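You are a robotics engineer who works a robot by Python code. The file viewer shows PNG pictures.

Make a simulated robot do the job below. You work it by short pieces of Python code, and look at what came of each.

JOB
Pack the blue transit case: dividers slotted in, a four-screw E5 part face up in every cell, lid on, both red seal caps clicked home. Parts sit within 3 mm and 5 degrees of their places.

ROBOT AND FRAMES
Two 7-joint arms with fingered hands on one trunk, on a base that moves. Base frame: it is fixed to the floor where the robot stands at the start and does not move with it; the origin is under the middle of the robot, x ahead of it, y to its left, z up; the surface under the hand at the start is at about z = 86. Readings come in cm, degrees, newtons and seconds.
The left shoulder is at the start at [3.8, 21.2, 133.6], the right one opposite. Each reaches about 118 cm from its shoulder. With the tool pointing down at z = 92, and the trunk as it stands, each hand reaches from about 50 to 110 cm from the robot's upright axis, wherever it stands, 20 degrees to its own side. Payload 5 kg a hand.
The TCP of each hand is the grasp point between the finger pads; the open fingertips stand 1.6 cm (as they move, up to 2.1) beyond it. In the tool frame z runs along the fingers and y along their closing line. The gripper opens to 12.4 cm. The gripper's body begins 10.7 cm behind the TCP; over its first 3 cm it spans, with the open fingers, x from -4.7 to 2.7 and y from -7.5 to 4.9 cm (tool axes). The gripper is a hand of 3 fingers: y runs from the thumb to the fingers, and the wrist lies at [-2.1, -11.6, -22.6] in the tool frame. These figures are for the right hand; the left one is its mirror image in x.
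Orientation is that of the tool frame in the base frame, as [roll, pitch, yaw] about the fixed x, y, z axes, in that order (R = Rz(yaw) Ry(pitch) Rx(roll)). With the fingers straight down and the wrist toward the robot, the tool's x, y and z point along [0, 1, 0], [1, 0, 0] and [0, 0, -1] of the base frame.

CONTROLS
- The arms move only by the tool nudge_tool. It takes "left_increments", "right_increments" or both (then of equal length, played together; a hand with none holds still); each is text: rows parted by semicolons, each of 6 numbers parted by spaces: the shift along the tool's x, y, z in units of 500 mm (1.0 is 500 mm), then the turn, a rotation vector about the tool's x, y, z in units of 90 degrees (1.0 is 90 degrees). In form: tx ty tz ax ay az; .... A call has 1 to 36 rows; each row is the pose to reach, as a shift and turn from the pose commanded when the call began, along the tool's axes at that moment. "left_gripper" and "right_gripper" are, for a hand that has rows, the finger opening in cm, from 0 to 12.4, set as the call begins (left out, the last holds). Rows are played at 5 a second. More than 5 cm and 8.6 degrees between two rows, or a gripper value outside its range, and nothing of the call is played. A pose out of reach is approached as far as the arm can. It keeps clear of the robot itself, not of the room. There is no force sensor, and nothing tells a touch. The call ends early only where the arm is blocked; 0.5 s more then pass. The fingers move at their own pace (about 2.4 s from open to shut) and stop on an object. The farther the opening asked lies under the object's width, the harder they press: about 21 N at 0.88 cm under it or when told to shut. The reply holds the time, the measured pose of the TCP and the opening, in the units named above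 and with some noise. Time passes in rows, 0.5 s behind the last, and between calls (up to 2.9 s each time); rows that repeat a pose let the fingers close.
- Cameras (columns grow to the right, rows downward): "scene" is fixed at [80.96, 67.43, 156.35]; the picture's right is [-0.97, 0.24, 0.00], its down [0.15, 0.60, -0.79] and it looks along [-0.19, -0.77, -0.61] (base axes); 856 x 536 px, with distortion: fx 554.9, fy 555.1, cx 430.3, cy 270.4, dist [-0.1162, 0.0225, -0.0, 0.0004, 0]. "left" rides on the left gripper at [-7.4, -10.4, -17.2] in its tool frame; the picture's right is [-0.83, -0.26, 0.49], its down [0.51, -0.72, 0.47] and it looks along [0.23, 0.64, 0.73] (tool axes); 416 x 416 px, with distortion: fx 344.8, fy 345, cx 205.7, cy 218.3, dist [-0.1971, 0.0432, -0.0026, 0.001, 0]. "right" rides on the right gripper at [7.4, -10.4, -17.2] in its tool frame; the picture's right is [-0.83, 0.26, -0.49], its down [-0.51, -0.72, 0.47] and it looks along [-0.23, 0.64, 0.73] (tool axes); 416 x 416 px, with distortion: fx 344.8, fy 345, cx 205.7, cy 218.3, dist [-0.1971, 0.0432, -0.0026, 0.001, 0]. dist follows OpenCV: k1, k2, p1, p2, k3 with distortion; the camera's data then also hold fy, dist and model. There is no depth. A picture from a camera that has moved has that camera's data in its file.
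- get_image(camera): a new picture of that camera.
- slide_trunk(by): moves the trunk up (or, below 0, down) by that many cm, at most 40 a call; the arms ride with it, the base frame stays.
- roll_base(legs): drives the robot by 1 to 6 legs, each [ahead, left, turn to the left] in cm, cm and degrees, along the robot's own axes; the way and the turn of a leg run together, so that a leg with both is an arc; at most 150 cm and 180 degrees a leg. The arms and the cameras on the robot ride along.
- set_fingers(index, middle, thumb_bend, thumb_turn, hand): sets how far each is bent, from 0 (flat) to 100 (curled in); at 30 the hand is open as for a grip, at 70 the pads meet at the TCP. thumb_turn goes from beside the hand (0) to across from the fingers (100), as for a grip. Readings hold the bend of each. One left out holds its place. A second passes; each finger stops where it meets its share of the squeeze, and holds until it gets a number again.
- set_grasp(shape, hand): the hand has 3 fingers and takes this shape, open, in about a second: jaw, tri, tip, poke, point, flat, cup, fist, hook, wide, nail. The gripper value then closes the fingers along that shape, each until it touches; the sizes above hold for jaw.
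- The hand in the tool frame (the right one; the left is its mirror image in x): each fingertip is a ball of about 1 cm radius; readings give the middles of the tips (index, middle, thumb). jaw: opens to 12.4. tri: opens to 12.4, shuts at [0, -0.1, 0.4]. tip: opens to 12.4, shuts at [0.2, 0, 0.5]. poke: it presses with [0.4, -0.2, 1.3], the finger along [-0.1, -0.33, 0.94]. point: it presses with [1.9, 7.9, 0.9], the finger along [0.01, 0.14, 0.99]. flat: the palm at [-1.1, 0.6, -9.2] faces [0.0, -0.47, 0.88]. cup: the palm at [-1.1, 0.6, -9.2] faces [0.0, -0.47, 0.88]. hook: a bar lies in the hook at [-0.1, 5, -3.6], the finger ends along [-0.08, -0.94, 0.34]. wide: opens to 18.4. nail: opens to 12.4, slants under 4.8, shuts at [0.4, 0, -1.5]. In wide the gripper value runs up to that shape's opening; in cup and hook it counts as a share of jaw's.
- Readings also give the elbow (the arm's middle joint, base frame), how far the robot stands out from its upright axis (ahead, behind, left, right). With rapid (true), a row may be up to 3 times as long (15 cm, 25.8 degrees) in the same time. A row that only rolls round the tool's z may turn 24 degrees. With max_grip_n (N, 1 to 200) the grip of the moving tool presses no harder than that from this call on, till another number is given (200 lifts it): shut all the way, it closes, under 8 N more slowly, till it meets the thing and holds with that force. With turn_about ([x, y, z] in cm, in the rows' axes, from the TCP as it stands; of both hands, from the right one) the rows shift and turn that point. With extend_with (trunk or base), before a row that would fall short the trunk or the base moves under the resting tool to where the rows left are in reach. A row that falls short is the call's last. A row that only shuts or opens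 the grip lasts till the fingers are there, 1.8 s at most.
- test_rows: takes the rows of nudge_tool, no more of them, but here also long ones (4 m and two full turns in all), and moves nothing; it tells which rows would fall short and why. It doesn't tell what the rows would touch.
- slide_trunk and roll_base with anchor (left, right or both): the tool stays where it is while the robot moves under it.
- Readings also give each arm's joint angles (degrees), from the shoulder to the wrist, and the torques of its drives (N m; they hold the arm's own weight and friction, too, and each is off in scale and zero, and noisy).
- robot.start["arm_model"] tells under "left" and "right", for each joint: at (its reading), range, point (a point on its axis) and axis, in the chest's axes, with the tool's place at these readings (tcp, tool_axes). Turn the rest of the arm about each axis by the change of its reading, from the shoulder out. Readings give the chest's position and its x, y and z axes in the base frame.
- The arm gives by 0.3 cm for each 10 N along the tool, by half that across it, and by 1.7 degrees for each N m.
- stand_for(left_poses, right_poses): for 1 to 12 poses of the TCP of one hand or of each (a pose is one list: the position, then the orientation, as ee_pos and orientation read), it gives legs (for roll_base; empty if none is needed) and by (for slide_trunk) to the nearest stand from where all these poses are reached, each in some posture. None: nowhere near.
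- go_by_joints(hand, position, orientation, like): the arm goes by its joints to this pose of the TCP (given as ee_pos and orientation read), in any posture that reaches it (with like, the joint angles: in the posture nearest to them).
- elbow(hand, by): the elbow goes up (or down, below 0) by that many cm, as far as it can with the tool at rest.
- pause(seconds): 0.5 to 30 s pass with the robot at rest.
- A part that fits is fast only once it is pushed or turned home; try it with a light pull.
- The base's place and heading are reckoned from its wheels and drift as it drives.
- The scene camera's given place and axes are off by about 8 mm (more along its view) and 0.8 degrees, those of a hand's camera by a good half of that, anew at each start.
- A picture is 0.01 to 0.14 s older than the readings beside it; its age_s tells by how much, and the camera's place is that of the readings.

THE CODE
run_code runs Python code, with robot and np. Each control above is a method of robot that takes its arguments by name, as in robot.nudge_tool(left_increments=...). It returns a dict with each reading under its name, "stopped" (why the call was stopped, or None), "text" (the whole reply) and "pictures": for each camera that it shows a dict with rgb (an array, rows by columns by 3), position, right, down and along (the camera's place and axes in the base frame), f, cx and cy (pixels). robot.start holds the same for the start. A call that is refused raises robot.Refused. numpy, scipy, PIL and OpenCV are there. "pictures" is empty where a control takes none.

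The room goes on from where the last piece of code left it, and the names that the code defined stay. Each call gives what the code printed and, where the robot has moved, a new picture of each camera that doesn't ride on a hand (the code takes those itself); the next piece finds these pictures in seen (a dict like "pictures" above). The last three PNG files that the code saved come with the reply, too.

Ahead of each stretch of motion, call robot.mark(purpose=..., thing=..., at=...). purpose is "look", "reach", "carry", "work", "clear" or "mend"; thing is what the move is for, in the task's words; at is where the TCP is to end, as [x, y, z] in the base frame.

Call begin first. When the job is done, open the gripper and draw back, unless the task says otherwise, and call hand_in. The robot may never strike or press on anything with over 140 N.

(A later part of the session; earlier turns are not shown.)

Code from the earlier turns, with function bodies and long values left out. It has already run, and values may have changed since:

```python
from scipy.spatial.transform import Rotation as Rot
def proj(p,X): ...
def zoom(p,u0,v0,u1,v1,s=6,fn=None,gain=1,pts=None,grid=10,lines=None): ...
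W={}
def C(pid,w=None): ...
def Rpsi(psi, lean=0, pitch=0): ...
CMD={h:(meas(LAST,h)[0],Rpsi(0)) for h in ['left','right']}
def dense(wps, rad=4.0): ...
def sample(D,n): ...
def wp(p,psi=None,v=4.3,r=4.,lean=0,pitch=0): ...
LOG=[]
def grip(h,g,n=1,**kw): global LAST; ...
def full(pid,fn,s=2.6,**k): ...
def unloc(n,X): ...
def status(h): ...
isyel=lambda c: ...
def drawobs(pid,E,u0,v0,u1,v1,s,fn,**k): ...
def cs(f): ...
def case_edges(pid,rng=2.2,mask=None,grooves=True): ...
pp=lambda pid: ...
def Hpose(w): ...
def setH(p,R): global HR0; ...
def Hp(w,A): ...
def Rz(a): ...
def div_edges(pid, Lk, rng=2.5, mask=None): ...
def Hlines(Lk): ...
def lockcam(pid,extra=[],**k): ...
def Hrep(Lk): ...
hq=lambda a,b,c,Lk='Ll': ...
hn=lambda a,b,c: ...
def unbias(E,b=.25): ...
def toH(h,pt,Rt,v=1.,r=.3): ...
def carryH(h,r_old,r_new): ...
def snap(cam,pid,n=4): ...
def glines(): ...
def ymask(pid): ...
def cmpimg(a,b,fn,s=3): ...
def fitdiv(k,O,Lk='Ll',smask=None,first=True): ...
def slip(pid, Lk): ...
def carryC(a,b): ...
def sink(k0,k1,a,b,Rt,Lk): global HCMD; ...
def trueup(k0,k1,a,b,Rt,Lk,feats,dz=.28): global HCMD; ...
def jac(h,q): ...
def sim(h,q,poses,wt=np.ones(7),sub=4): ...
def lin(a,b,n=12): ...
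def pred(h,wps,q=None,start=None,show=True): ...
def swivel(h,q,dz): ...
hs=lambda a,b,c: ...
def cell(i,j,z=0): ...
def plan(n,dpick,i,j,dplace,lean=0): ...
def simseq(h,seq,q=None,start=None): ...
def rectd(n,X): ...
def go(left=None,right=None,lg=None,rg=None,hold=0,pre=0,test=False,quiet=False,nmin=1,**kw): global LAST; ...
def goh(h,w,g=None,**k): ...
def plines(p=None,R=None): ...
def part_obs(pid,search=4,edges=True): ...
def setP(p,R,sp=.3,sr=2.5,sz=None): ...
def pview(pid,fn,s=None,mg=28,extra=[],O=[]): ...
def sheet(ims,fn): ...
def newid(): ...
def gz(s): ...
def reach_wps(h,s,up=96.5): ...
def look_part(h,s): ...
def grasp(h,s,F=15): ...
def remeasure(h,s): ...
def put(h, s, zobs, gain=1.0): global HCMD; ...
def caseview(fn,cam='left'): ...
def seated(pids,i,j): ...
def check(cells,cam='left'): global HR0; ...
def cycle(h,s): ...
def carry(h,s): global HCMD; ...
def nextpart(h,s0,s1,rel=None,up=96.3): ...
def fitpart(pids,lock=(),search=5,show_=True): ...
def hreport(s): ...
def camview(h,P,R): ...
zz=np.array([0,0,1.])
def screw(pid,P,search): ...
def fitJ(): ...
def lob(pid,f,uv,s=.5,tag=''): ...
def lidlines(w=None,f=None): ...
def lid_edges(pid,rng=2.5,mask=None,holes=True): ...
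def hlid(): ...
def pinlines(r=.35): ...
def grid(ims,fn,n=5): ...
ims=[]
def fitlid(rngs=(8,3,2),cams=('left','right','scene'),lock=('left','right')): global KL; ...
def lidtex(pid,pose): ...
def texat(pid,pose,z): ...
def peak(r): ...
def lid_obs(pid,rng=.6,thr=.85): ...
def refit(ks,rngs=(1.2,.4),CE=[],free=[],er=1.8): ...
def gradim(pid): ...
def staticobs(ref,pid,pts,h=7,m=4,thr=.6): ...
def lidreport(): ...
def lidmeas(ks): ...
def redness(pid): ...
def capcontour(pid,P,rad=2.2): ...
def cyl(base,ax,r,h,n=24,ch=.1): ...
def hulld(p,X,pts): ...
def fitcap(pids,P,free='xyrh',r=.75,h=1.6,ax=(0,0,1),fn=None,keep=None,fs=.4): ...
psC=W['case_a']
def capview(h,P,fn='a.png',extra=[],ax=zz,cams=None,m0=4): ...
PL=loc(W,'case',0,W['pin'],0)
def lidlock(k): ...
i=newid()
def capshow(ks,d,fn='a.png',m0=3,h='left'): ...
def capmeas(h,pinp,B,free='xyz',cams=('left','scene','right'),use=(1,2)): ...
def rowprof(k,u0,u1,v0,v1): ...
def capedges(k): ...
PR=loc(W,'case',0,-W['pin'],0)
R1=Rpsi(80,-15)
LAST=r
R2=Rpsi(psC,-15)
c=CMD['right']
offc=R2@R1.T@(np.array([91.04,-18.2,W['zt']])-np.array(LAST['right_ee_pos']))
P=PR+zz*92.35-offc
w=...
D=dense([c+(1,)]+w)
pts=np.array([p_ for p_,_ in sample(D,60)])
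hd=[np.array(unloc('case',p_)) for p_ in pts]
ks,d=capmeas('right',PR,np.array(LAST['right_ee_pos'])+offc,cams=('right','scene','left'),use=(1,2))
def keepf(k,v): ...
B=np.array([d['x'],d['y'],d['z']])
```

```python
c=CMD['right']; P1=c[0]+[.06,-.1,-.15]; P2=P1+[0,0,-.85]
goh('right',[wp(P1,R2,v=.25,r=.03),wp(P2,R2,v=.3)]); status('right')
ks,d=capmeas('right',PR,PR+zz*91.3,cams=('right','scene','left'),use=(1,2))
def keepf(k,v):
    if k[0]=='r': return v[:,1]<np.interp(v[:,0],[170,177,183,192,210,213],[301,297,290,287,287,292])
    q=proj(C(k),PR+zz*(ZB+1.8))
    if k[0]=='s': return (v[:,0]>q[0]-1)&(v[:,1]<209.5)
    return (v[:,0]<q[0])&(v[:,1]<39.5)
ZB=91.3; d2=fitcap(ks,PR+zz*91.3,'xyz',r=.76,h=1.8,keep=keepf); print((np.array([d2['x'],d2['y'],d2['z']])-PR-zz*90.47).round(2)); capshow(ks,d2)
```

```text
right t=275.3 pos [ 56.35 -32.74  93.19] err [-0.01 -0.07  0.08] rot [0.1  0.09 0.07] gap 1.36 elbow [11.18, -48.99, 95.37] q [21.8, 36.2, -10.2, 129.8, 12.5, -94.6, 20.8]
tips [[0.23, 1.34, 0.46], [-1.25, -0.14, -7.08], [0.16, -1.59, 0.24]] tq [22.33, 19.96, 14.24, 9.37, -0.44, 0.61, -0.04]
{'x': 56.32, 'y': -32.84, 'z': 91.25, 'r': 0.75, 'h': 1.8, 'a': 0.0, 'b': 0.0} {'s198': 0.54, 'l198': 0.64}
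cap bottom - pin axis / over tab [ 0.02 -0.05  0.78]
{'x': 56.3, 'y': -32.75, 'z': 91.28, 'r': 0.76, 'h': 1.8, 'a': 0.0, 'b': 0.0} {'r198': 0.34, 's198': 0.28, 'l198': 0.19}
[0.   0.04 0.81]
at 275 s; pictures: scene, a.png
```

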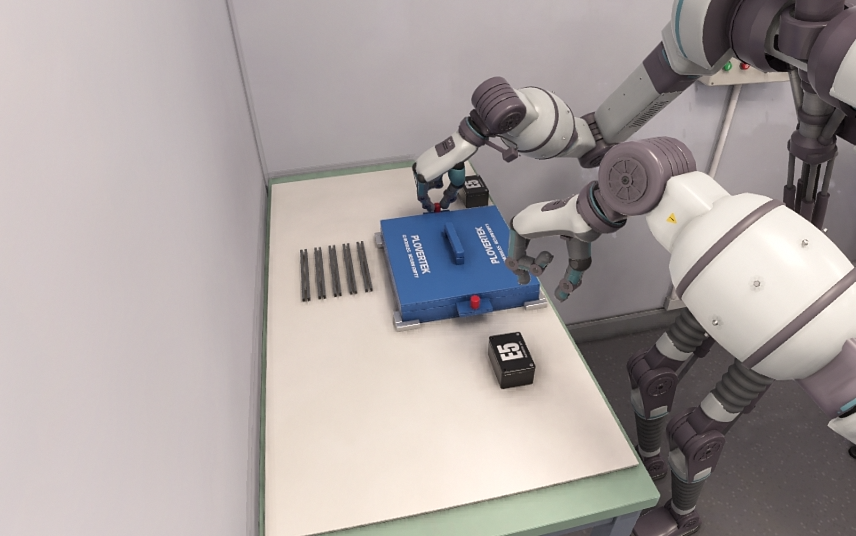

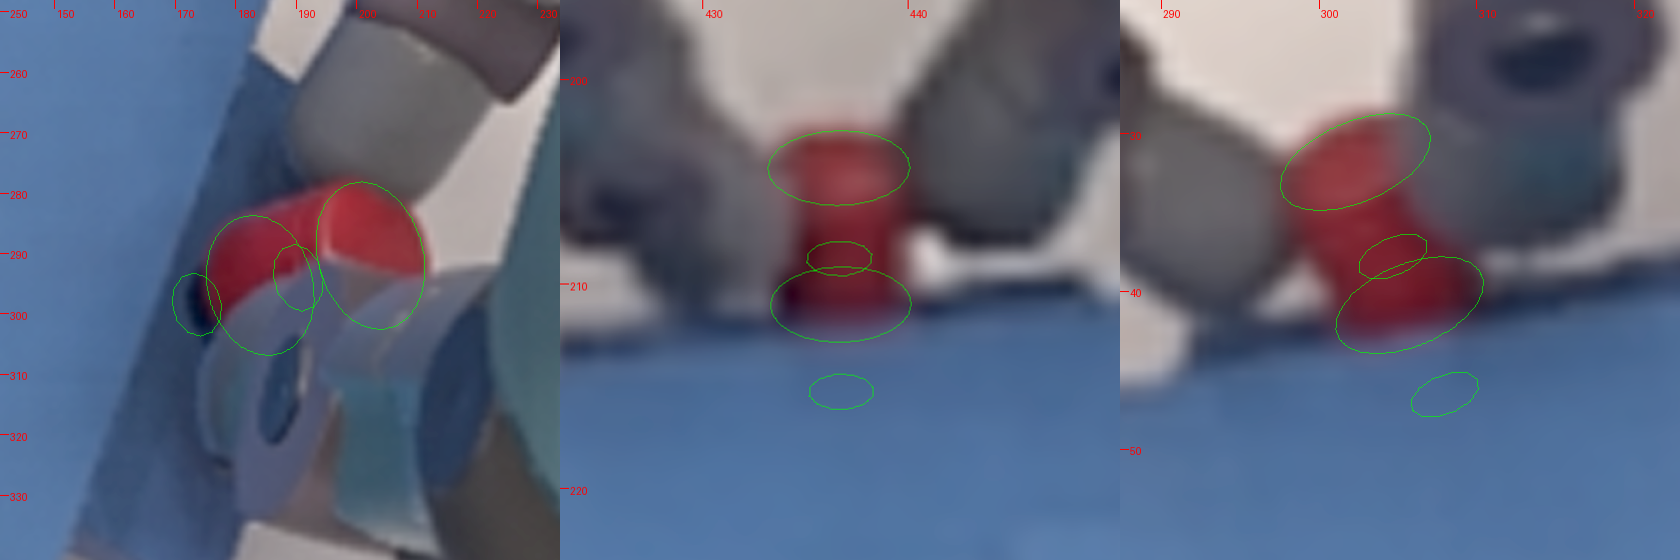

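```python
c=CMD['right']; P=c[0]+[0,0,-1.55]
robot.mark(purpose='work',thing='red seal cap',at=list(P))
goh('right',[wp(P,R2,v=.28)],0,max_grip_n=20,hold=1); status('right')
def capR(zb):
    global ZB
    ks,d=capmeas('right',PR,PR+zz*zb,cams=('right','scene','left'),use=(0,)); ZB=zb
    d2=fitcap(ks,PR+zz*zb,'xyz',r=.76,h=1.8,keep=keepf); print((np.array([d2['x'],d2['y'],d2['z']])-PR-zz*90.47).round(2)); capshow(ks,d2)
    fitcap(ks[1:],PR+zz*zb,'z',r=.76,h=1.8,keep=keepf)
    for k,(u0,u1,v0,v1) in ((ks[1],(435,439,195,213)),(ks[2],(301,304,22,42))):
        r_=rowprof(k,u0,u1,v0,v1); h_=(r_.max()+r_[0])/2; j0=np.where(r_>h_)[0][0]; print(k,'upper edge',round(v0+j0-(r_[j0]-h_)/(r_[j0]-r_[j0-1]),2))
    return ks
ks=capR(90.6)
```

```text
right t=276.9 pos [ 56.39 -32.53  92.17] err [0.03 0.14 0.61] rot [-0.   -0.19  0.15] gap 1.24 elbow [10.62, -48.72, 95.01] q [20.9, 36.0, -10.4, 129.3, 11.6, -93.0, 21.0]
tips [[0.4, 1.31, 0.54], [-1.31, -0.35, -7.11], [-0.08, -1.48, 0.26]] tq [14.76, 16.58, 8.26, 4.82, 0.31, -0.3, 0.07]
{'x': 56.92, 'y': -33.36, 'z': 89.88, 'r': 0.75, 'h': 1.8, 'a': 0.0, 'b': 0.0} {'r199': 0.96}
cap bottom - pin axis / over tab [ 0.63 -0.57 -0.59]
{'x': 56.43, 'y': -32.91, 'z': 90.51, 'r': 0.76, 'h': 1.8, 'a': 0.0, 'b': 0.0} {'r199': 0.6, 's199': 0.22, 'l199': 0.49}
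[ 0.13 -0.12  0.04]
{'x': 56.3, 'y': -32.79, 'z': 90.56, 'r': 0.76, 'h': 1.8, 'a': 0.0, 'b': 0.0} {'s199': 0.25, 'l199': 0.15}
s199 upper edge 205.2
l199 upper edge 33.08
at 277 s; pictures: scene, a.png
```

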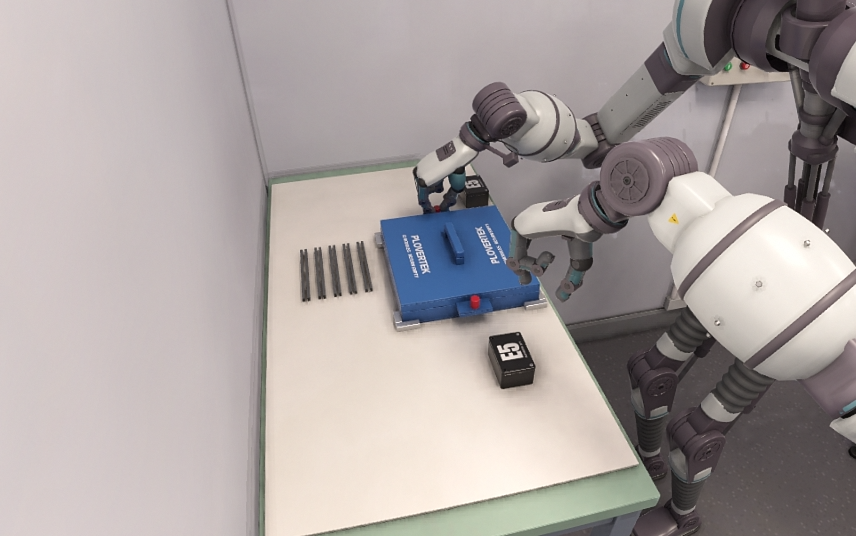

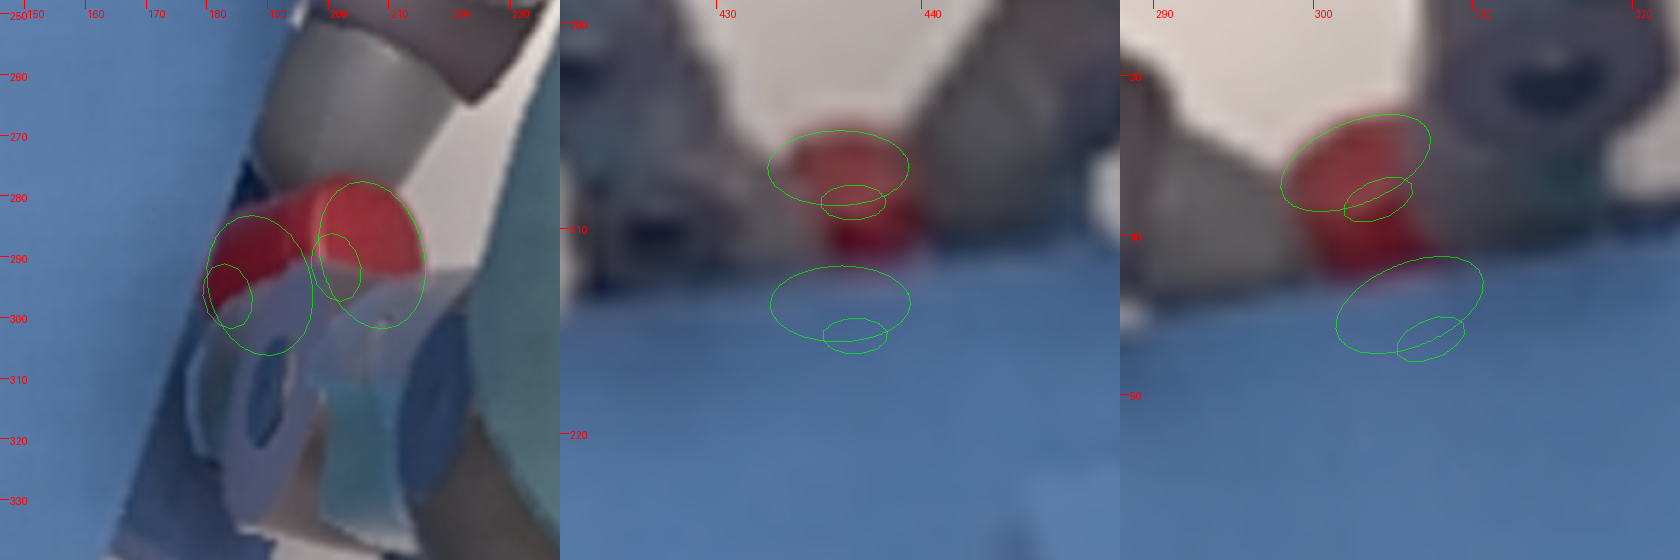

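```python
c=CMD['right']; P=np.array([c[0][0],c[0][1]+.05,92.58])
goh('right',[wp(P,R2,v=.35)],hold=1); status('right'); ks=capR(90.6)
```

```text
right t=278.2 pos [ 56.44 -32.65  92.45] err [ 0.08 -0.03 -0.13] rot [ 0.1 -0.   0.2] gap 1.11 elbow [10.8, -48.74, 94.76] q [21.3, 36.0, -10.3, 129.6, 12.0, -93.8, 20.9]
tips [[0.33, 1.29, 0.45], [-1.22, -0.21, -7.22], [0.12, -1.6, 0.3]] tq [24.22, 19.49, 16.06, 10.26, -0.91, 0.71, 0.03]
{'x': 79.81, 'y': -32.79, 'z': 115.37, 'r': 0.75, 'h': 1.8, 'a': 0.0, 'b': 0.0} {'r200': 0.0}
cap bottom - pin axis / over tab [23.52 -0.   24.9 ]
{'x': 56.45, 'y': -32.87, 'z': 90.58, 'r': 0.76, 'h': 1.8, 'a': 0.0, 'b': 0.0} {'r200': 0.42, 's200': 0.17, 'l200': 1.04}
[ 0.15 -0.08  0.11]
{'x': 56.3, 'y': -32.79, 'z': 90.53, 'r': 0.76, 'h': 1.8, 'a': 0.0, 'b': 0.0} {'s200': 0.34, 'l200': 0.29}
s200 upper edge 204.98
l200 upper edge 33.75
at 278 s; pictures: scene, a.png
```

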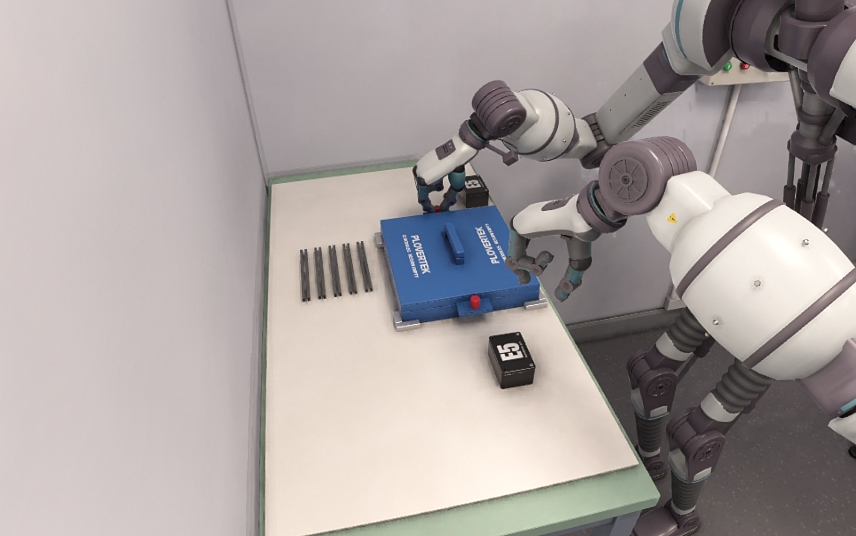

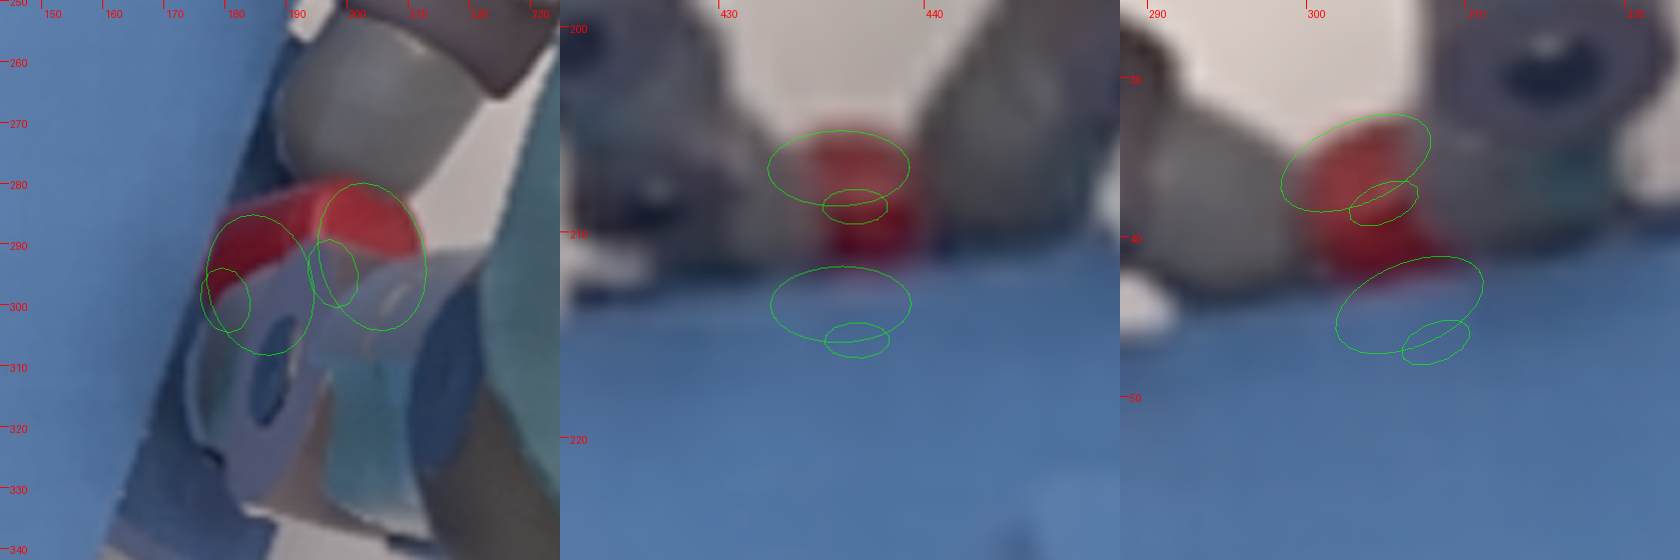

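```python
AM=robot.start['arm_model']
def jac(h,r):
    M=AM[h]; P=np.array(M['point'],float); A=np.array(M['axis'],float); t=np.array(M['tcp'],float); dq=np.radians(np.array(r[h+'_joint angles'])-M['at'])
    for i in range(7):
        R=Rot.from_rotvec(A[i]/np.linalg.norm(A[i])*dq[i]).as_matrix(); P[i+1:]=P[i]+(P[i+1:]-P[i])@R.T; A[i+1:]=A[i+1:]@R.T; t=P[i]+R@(t-P[i])
    Rc_=np.array(r['chest axes']).T; return (np.cross(A,t-P)/100)@Rc_.T
byt={r['time']:r for r in LOG}
sg=np.array([.8,.7,.6,.5,.1,.08,.08])
for h,ref,ts in (('left',(253.8,255.0),(256.2,256.9,258.0)),('right',(274.0,275.3),(276.9,278.2))):
    t0=np.mean([byt[t][h+'_joint torques'] for t in ref],0)
    for t in ts:
        J=jac(h,byt[t]); dt=np.array(byt[t][h+'_joint torques'])-t0; F=np.linalg.lstsq(J/sg[:,None],dt/sg,rcond=None)[0]
        print(h,t,'force by the hand',F.round(1),'sd',np.sqrt(np.diag(np.linalg.inv((J/sg[:,None]).T@(J/sg[:,None])))).round(1),'res',(dt-J@F).round(1))
```

```text
left 256.2 force by the hand [  2.7  -1.6 -11. ] sd [0.6 0.3 0.9] res [ 0.8 -1.2  0.4 -0.6  0.  -0.  -0.1]
left 256.9 force by the hand [  2.7  -0.9 -14.5] sd [0.6 0.3 0.9] res [ 0.9 -1.   0.5 -0.6  0.1 -0.  -0. ]
left 258.0 force by the hand [ 3.7 -0.5  2.8] sd [0.6 0.3 0.9] res [-1.4 -1.4 -1.1  0.5 -0.2 -0.  -0.1]
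right 276.9 force by the hand [  1.8  -0.4 -14. ] sd [0.6 0.4 1. ] res [-1.9 -0.9 -1.8  0.9 -0.2 -0.   0.2]
right 278.2 force by the hand [ 0.  -1.2  2.8] sd [0.6 0.4 1. ] res [-0.5 -0.2  0.9 -0.1 -0.  -0.   0.2]
at 278 s; pictures: none, as the robot has not moved
```

```python
c=CMD['right']; P=c[0]+[0,0,.3]
goh('right',[wp(P,R2,v=.3)],hold=1); status('right')
def force(h,ref):
    t0=np.mean([byt[t][h+'_joint torques'] for t in ref],0); J=jac(h,LAST); dt=np.array(LAST[h+'_joint torques'])-t0; print('force',np.linalg.lstsq(J/sg[:,None],dt/sg,rcond=None)[0].round(1))
force('right',(274.0,275.3)); ks=capR(90.6)
```

```text
right t=278.7 pos [ 56.37 -32.6   92.52] err [ 0.01  0.02 -0.36] rot [0.1  0.19 0.15] gap 1.1 elbow [10.76, -48.76, 95.04] q [21.4, 36.0, -10.3, 129.7, 12.1, -94.1, 20.9]
tips [[0.33, 1.29, 0.45], [-1.22, -0.21, -7.22], [0.24, -1.5, 0.32]] tq [28.33, 19.91, 19.12, 10.65, -1.39, 0.97, -0.14]
force [ 0.3 -2.3  6.7]
{'x': 56.55, 'y': -33.19, 'z': 90.16, 'r': 0.75, 'h': 1.8, 'a': 0.0, 'b': 0.0} {'r201': 1.26}
cap bottom - pin axis / over tab [ 0.26 -0.4  -0.31]
{'x': 56.36, 'y': -33.01, 'z': 90.43, 'r': 0.76, 'h': 1.8, 'a': 0.0, 'b': 0.0} {'r201': 0.54, 's201': 0.32, 'l201': 0.63}
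[ 0.07 -0.22 -0.04]
{'x': 56.3, 'y': -32.79, 'z': 90.52, 'r': 0.76, 'h': 1.8, 'a': 0.0, 'b': 0.0} {'s201': 0.51, 'l201': 0.5}
s201 upper edge 204.87
l201 upper edge 33.32
at 279 s; pictures: scene, a.png
```

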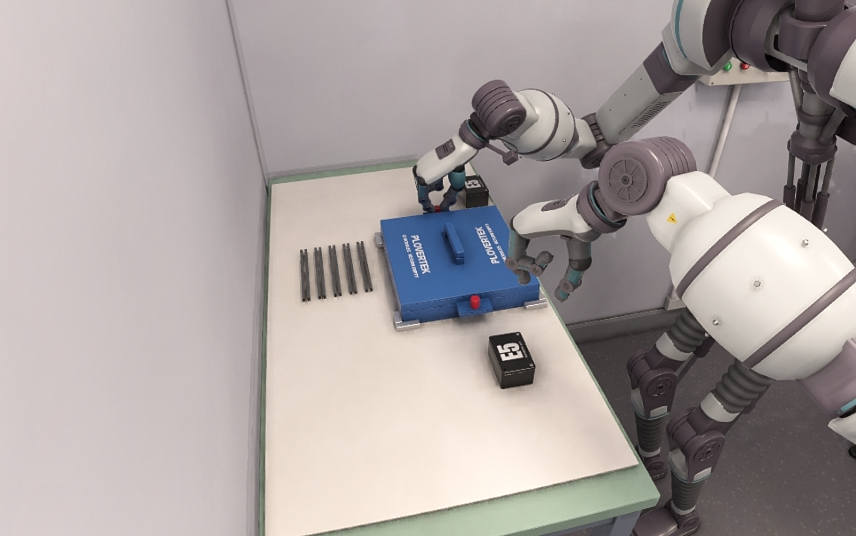

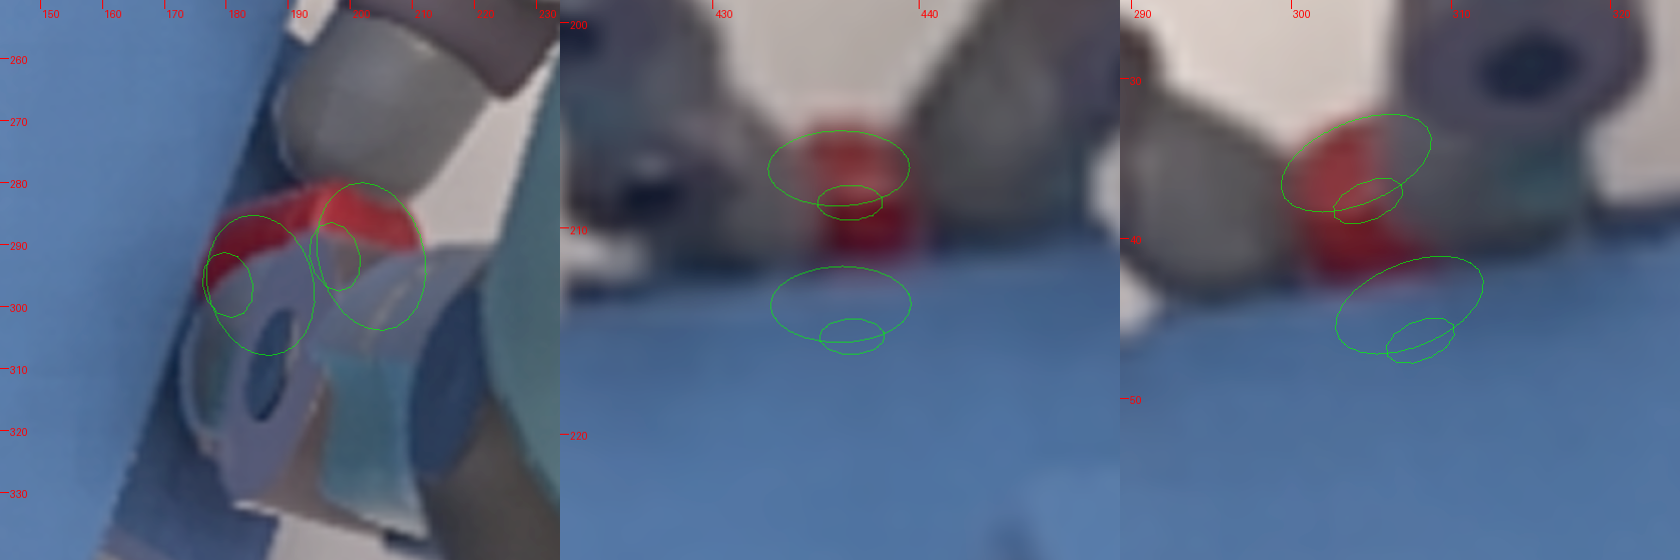

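```python
c=CMD['right']; P=[56,-36.5,105]
robot.mark(purpose='clear',thing='red seal cap',at=P)
w=[wp([c[0][0],c[0][1],99],R2,v=2.2,r=2.5),wp(P,42)]
pred('right',w); goh('right',w,5.0,pre=2); print(LAST['stands out'])
i=newid(); ks=['l'+i,'r'+i,'s'+i]
for k,cam in zip(ks,('left','right','scene')): snap(cam,k,8)
print(lidlock(ks[0]),lidlock(ks[1]))
print('left cap'); dl=fitcap([ks[0],ks[1],ks[2]],PL+zz*90.55,'z',r=.77,h=1.8); fitcap([ks[0]],PL+zz*90.55,'zr',r=.77,h=1.8);fitcap([ks[2]],PL+zz*90.55,'zr',r=.77,h=1.8)
print('right cap'); dr=fitcap([ks[1]],PR+zz*90.55,'zr',r=.77,h=1.8)
ims=[]
for k,Pn in ((ks[0],PL),(ks[1],PR),(ks[2],PL),(ks[2],PR)):
    p=C(k); q=proj(p,Pn+zz*91.2); m=3.5*p['f']/np.linalg.norm(Pn+zz*91-p['position']); ims.append(zoom(p,q[0]-m,q[1]-m,q[0]+m,q[1]+m,220/m,lines=cyl(Pn+zz*90.5,zz,.76,1.8)[:2],gain=1.4).resize((440,440)))
grid(ims,'a.png',4); full(ks[1],'b.png',2); full(ks[0],'c.png',2)
```

```text
Traceback (most recent call last):
  File "code129", line 4, in <module>
    pred('right',w); goh('right',w,5.0,pre=2); print(LAST['stands out'])
    ~~~~^^^^^^^^^^^
  File "code41", line 3, in pred
    D=dense([(start or CMD[h])[:2]+(1,)]+wps); n=int(np.ceil(D[1][-1])); o=sim(h,LAST[h+'_joint angles'] if q is None else q,sample(D,max(n,2)))
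                                                                           ~~~^^^^^^^^^^^^^^^^^^^^^^^^^^^^^^^^^^^^^^^^^^^^^^^^^^^^^^^^^^^^^^^^^^
  File "code40", line 14, in sim
    tp,Rq,J,Ps=jac(h,q); f=1/max(1,sub-k)
               ~~~^^^^^
  File "code127", line 2, in jac
    M=AM[h]; P=np.array(M['point'],float); A=np.array(M['axis'],float); t=np.array(M['tcp'],float); dq=np.radians(np.array(r[h+'_joint angles'])-M['at'])
                                                                                                                           ~^^^^^^^^^^^^^^^^^^^
IndexError: only integers, slices (`:`), ellipsis (`...`), numpy.newaxis (`None`) and integer or boolean arrays are valid indices
at 279 s; pictures: none, as the robot has not moved
```

```python
jacF=jac
import linecache
src=''.join(linecache.getlines('code40'))
exec(src[:src.index('def sim')],globals())
def force(h,ref):
    t0=np.mean([byt[t][h+'_joint torques'] for t in ref],0); J=jacF(h,LAST); dt=np.array(LAST[h+'_joint torques'])-t0; print('force',np.linalg.lstsq(J/sg[:,None],dt/sg,rcond=None)[0].round(1))
c=CMD['right']; P=[56,-36.5,105]
robot.mark(purpose='clear',thing='red seal cap',at=P)
w=[wp([c[0][0],c[0][1],99],R2,v=2.2,r=2.5),wp(P,42)]
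pred('right',w); goh('right',w,5.0,pre=2); print(LAST['stands out'])
i=newid(); ks=['l'+i,'r'+i,'s'+i]
for k,cam in zip(ks,('left','right','scene')): snap(cam,k,8)
print(lidlock(ks[0]),lidlock(ks[1]))
print('left cap'); fitcap([ks[0]],PL+zz*90.55,'zr',r=.77,h=1.8);fitcap([ks[2]],PL+zz*90.55,'zr',r=.77,h=1.8)
print('right cap'); dr=fitcap([ks[1]],PR+zz*90.55,'zr',r=.77,h=1.8)
ims=[]
for k,Pn in ((ks[0],PL),(ks[1],PR),(ks[2],PL),(ks[2],PR)):
    p=C(k); q=proj(p,Pn+zz*91.2); m=3.5*p['f']/np.linalg.norm(Pn+zz*91-p['position']); ims.append(zoom(p,q[0]-m,q[1]-m,q[0]+m,q[1]+m,220/m,lines=cyl(Pn+zz*90.5,zz,.76,1.8)[:2],gain=1.4).resize((440,440)))
grid(ims,'a.png',4); full(ks[1],'b.png',2); full(ks[0],'c.png',2)
```

```text
right 11 rows; q end [ 28.  45.   9. 121.  69. -94. -17.] margins [ 88.  59. 137.  11.  95.  14. 151.] elbow end [ 14. -55. 102.] y -55..-49 zmin 95; wrist end [ 49. -46. 128.] xmax 49 ymin -46 err 0.0
right t=283.2 pos [ 55.95 -36.59 105.03] err [-0.05 -0.09  0.03] rot [-0.2   0.22  0.2 ] gap 5.03 elbow [14.02, -55.23, 101.72] q [28.2, 45.0, 8.8, 120.9, 69.2, -93.6, -17.0]
[61.8, 26.0, 67.6, 64.5]
(24, ['fx11', 'fx1-1', 'ts11', 'ty-1', 'tx-11', 'tx-1-1', 'te-1']) (8, ['tx1-1', 'te1', 'ty-1', 'fx-11', 'fx-1-1', 'te-1', 'ts-1-1'])
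left cap
{'x': 57.05, 'y': -2.09, 'z': 90.65, 'r': 0.82, 'h': 1.8, 'a': 0.0, 'b': 0.0} {'l202': 0.45}
{'x': 57.05, 'y': -2.09, 'z': 90.62, 'r': 0.78, 'h': 1.8, 'a': 0.0, 'b': 0.0} {'s202': 0.14}
right cap
{'x': 56.3, 'y': -32.79, 'z': 90.77, 'r': 0.78, 'h': 1.8, 'a': 0.0, 'b': 0.0} {'r202': 0.2}
at 283 s; pictures: scene, a.png, b.png, c.png
```

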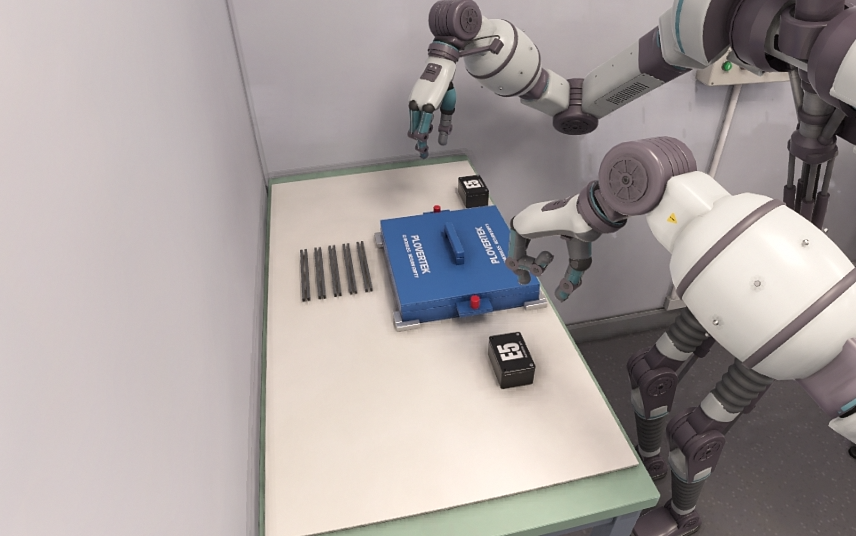

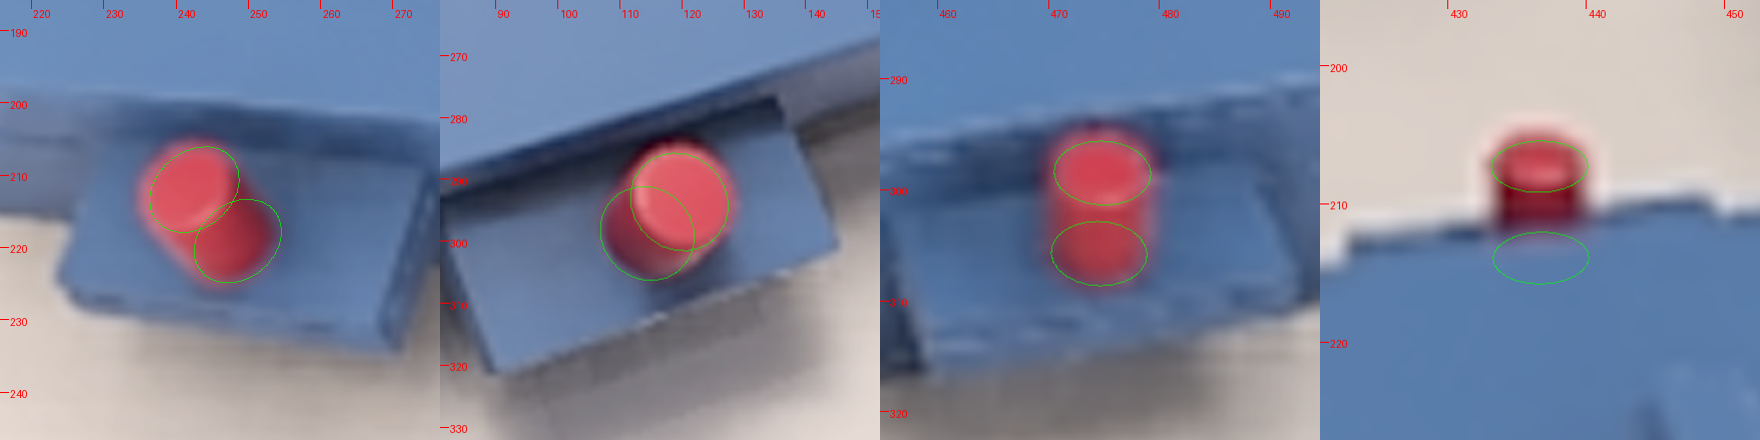

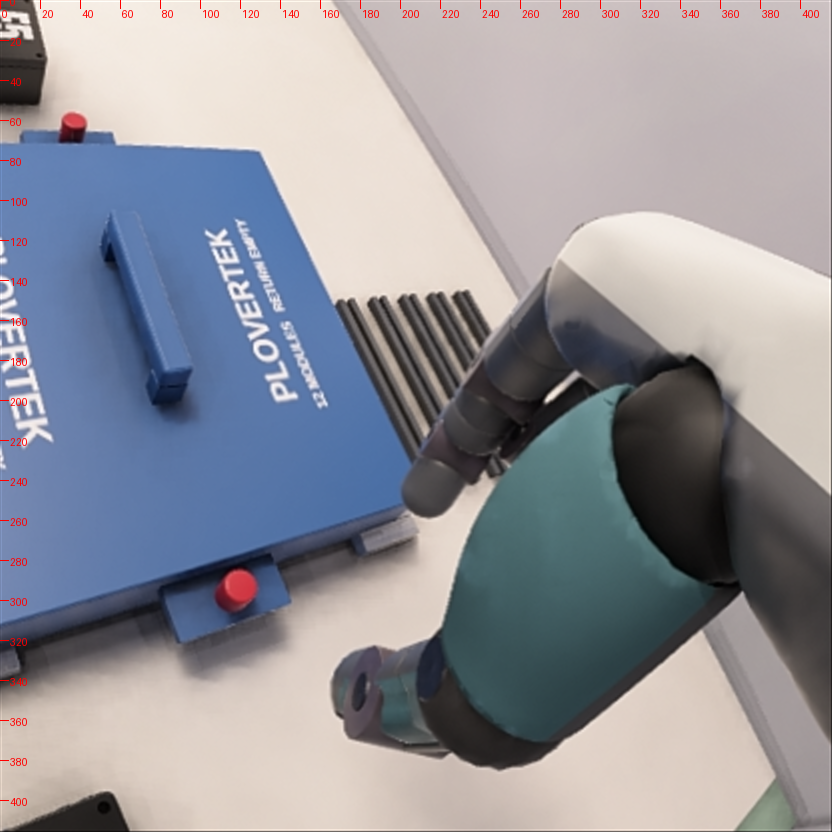

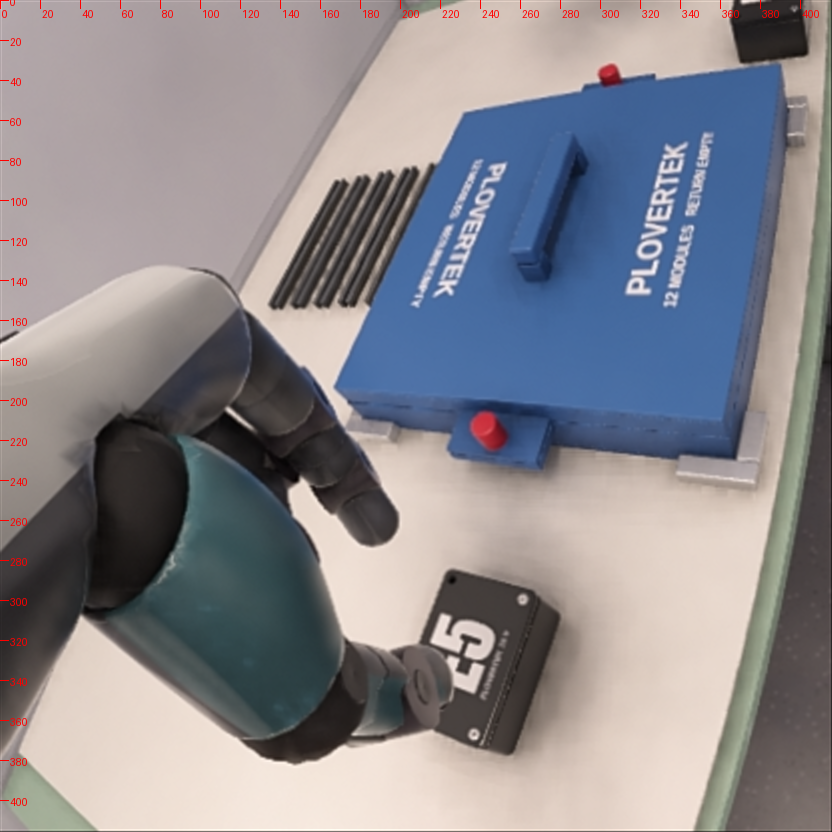

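```python
def keepall(Pn,far):
    def f(k,v):
        if k[0] in far:
            q=proj(C(k),Pn+zz*91.9); return v[:,1]<q[1]+.5
        return np.ones(len(v),bool)
    return f
print('left'); fitcap(ks,PL+zz*90.55,'xyzr',r=.77,h=1.8,keep=keepall(PL,'r'),fn='a.png'); fitcap(ks,PL+zz*90.55,'zr',r=.77,h=1.8,keep=keepall(PL,'r'))
print('right'); fitcap(ks,PR+zz*90.55,'xyzr',r=.77,h=1.8,keep=keepall(PR,'ls'),fn='b.png'); fitcap(ks,PR+zz*90.55,'zr',r=.77,h=1.8,keep=keepall(PR,'ls'))
for k in ks:
    print(k); fitcap([k],PL+zz*90.55,'z',r=.77,h=1.8,keep=keepall(PL,'r')); fitcap([k],PR+zz*90.55,'z',r=.77,h=1.8,keep=keepall(PR,'ls'))
```

```text
left
{'x': 57.1, 'y': -2.02, 'z': 90.65, 'r': 0.78, 'h': 1.8, 'a': 0.0, 'b': 0.0} {'l202': 0.13, 'r202': 0.67, 's202': 0.14}
{'x': 57.05, 'y': -2.09, 'z': 90.61, 'r': 0.77, 'h': 1.8, 'a': 0.0, 'b': 0.0} {'l202': 0.72, 'r202': 0.24, 's202': 0.17}
right
{'x': 56.35, 'y': -32.74, 'z': 90.61, 'r': 0.79, 'h': 1.8, 'a': 0.0, 'b': 0.0} {'l202': 0.31, 'r202': 0.15, 's202': 0.26}
{'x': 56.3, 'y': -32.79, 'z': 90.7, 'r': 0.78, 'h': 1.8, 'a': 0.0, 'b': 0.0} {'l202': 0.66, 'r202': 0.16, 's202': 0.51}
l202
{'x': 57.05, 'y': -2.09, 'z': 90.65, 'r': 0.77, 'h': 1.8, 'a': 0.0, 'b': 0.0} {'l202': 0.68}
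{'x': 56.3, 'y': -32.79, 'z': 90.56, 'r': 0.77, 'h': 1.8, 'a': 0.0, 'b': 0.0} {'l202': 0.15}
r202
{'x': 57.05, 'y': -2.09, 'z': 90.57, 'r': 0.77, 'h': 1.8, 'a': 0.0, 'b': 0.0} {'r202': 0.11}
{'x': 56.3, 'y': -32.79, 'z': 90.79, 'r': 0.77, 'h': 1.8, 'a': 0.0, 'b': 0.0} {'r202': 0.29}
s202
{'x': 57.05, 'y': -2.09, 'z': 90.62, 'r': 0.77, 'h': 1.8, 'a': 0.0, 'b': 0.0} {'s202': 0.15}
{'x': 56.3, 'y': -32.79, 'z': 90.58, 'r': 0.77, 'h': 1.8, 'a': 0.0, 'b': 0.0} {'s202': 0.25}
at 283 s; pictures: a.png, b.png
```

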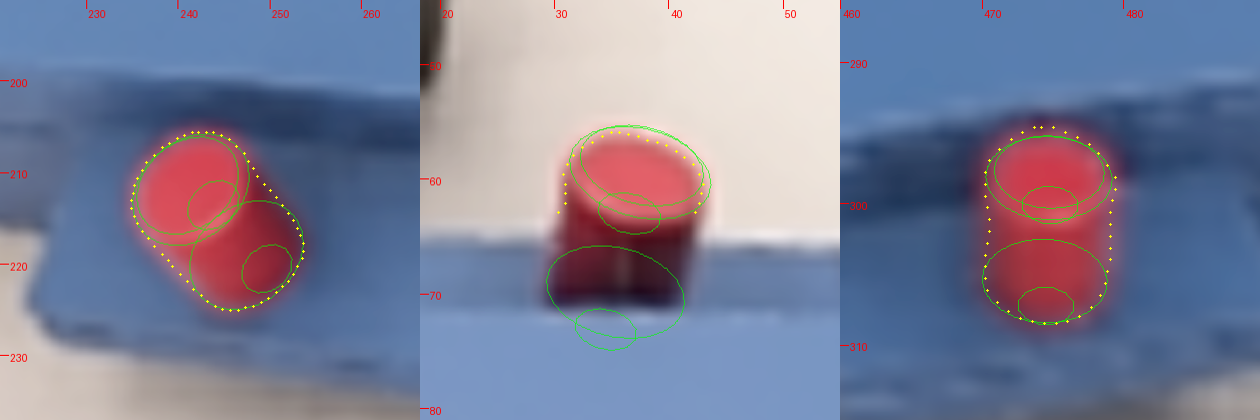

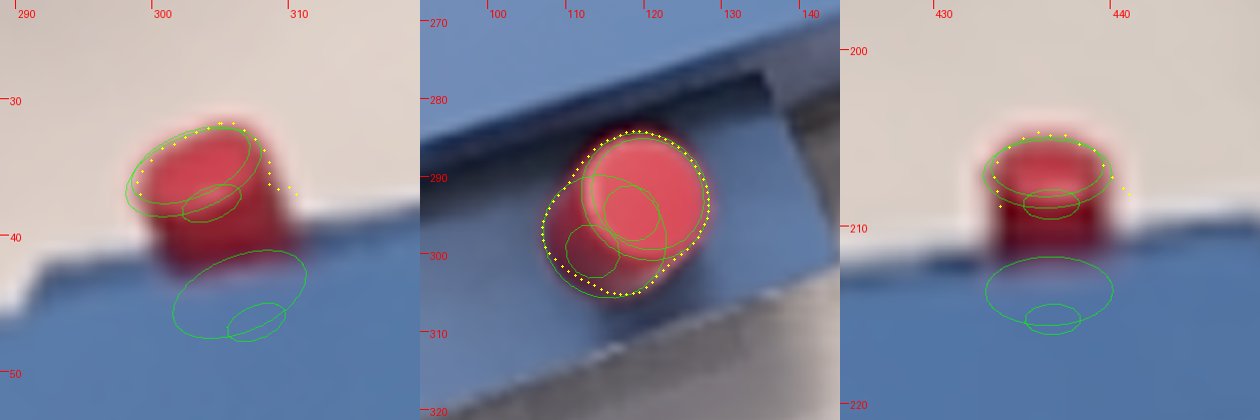

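Request:
hand_in()

```text
Handed in.
```

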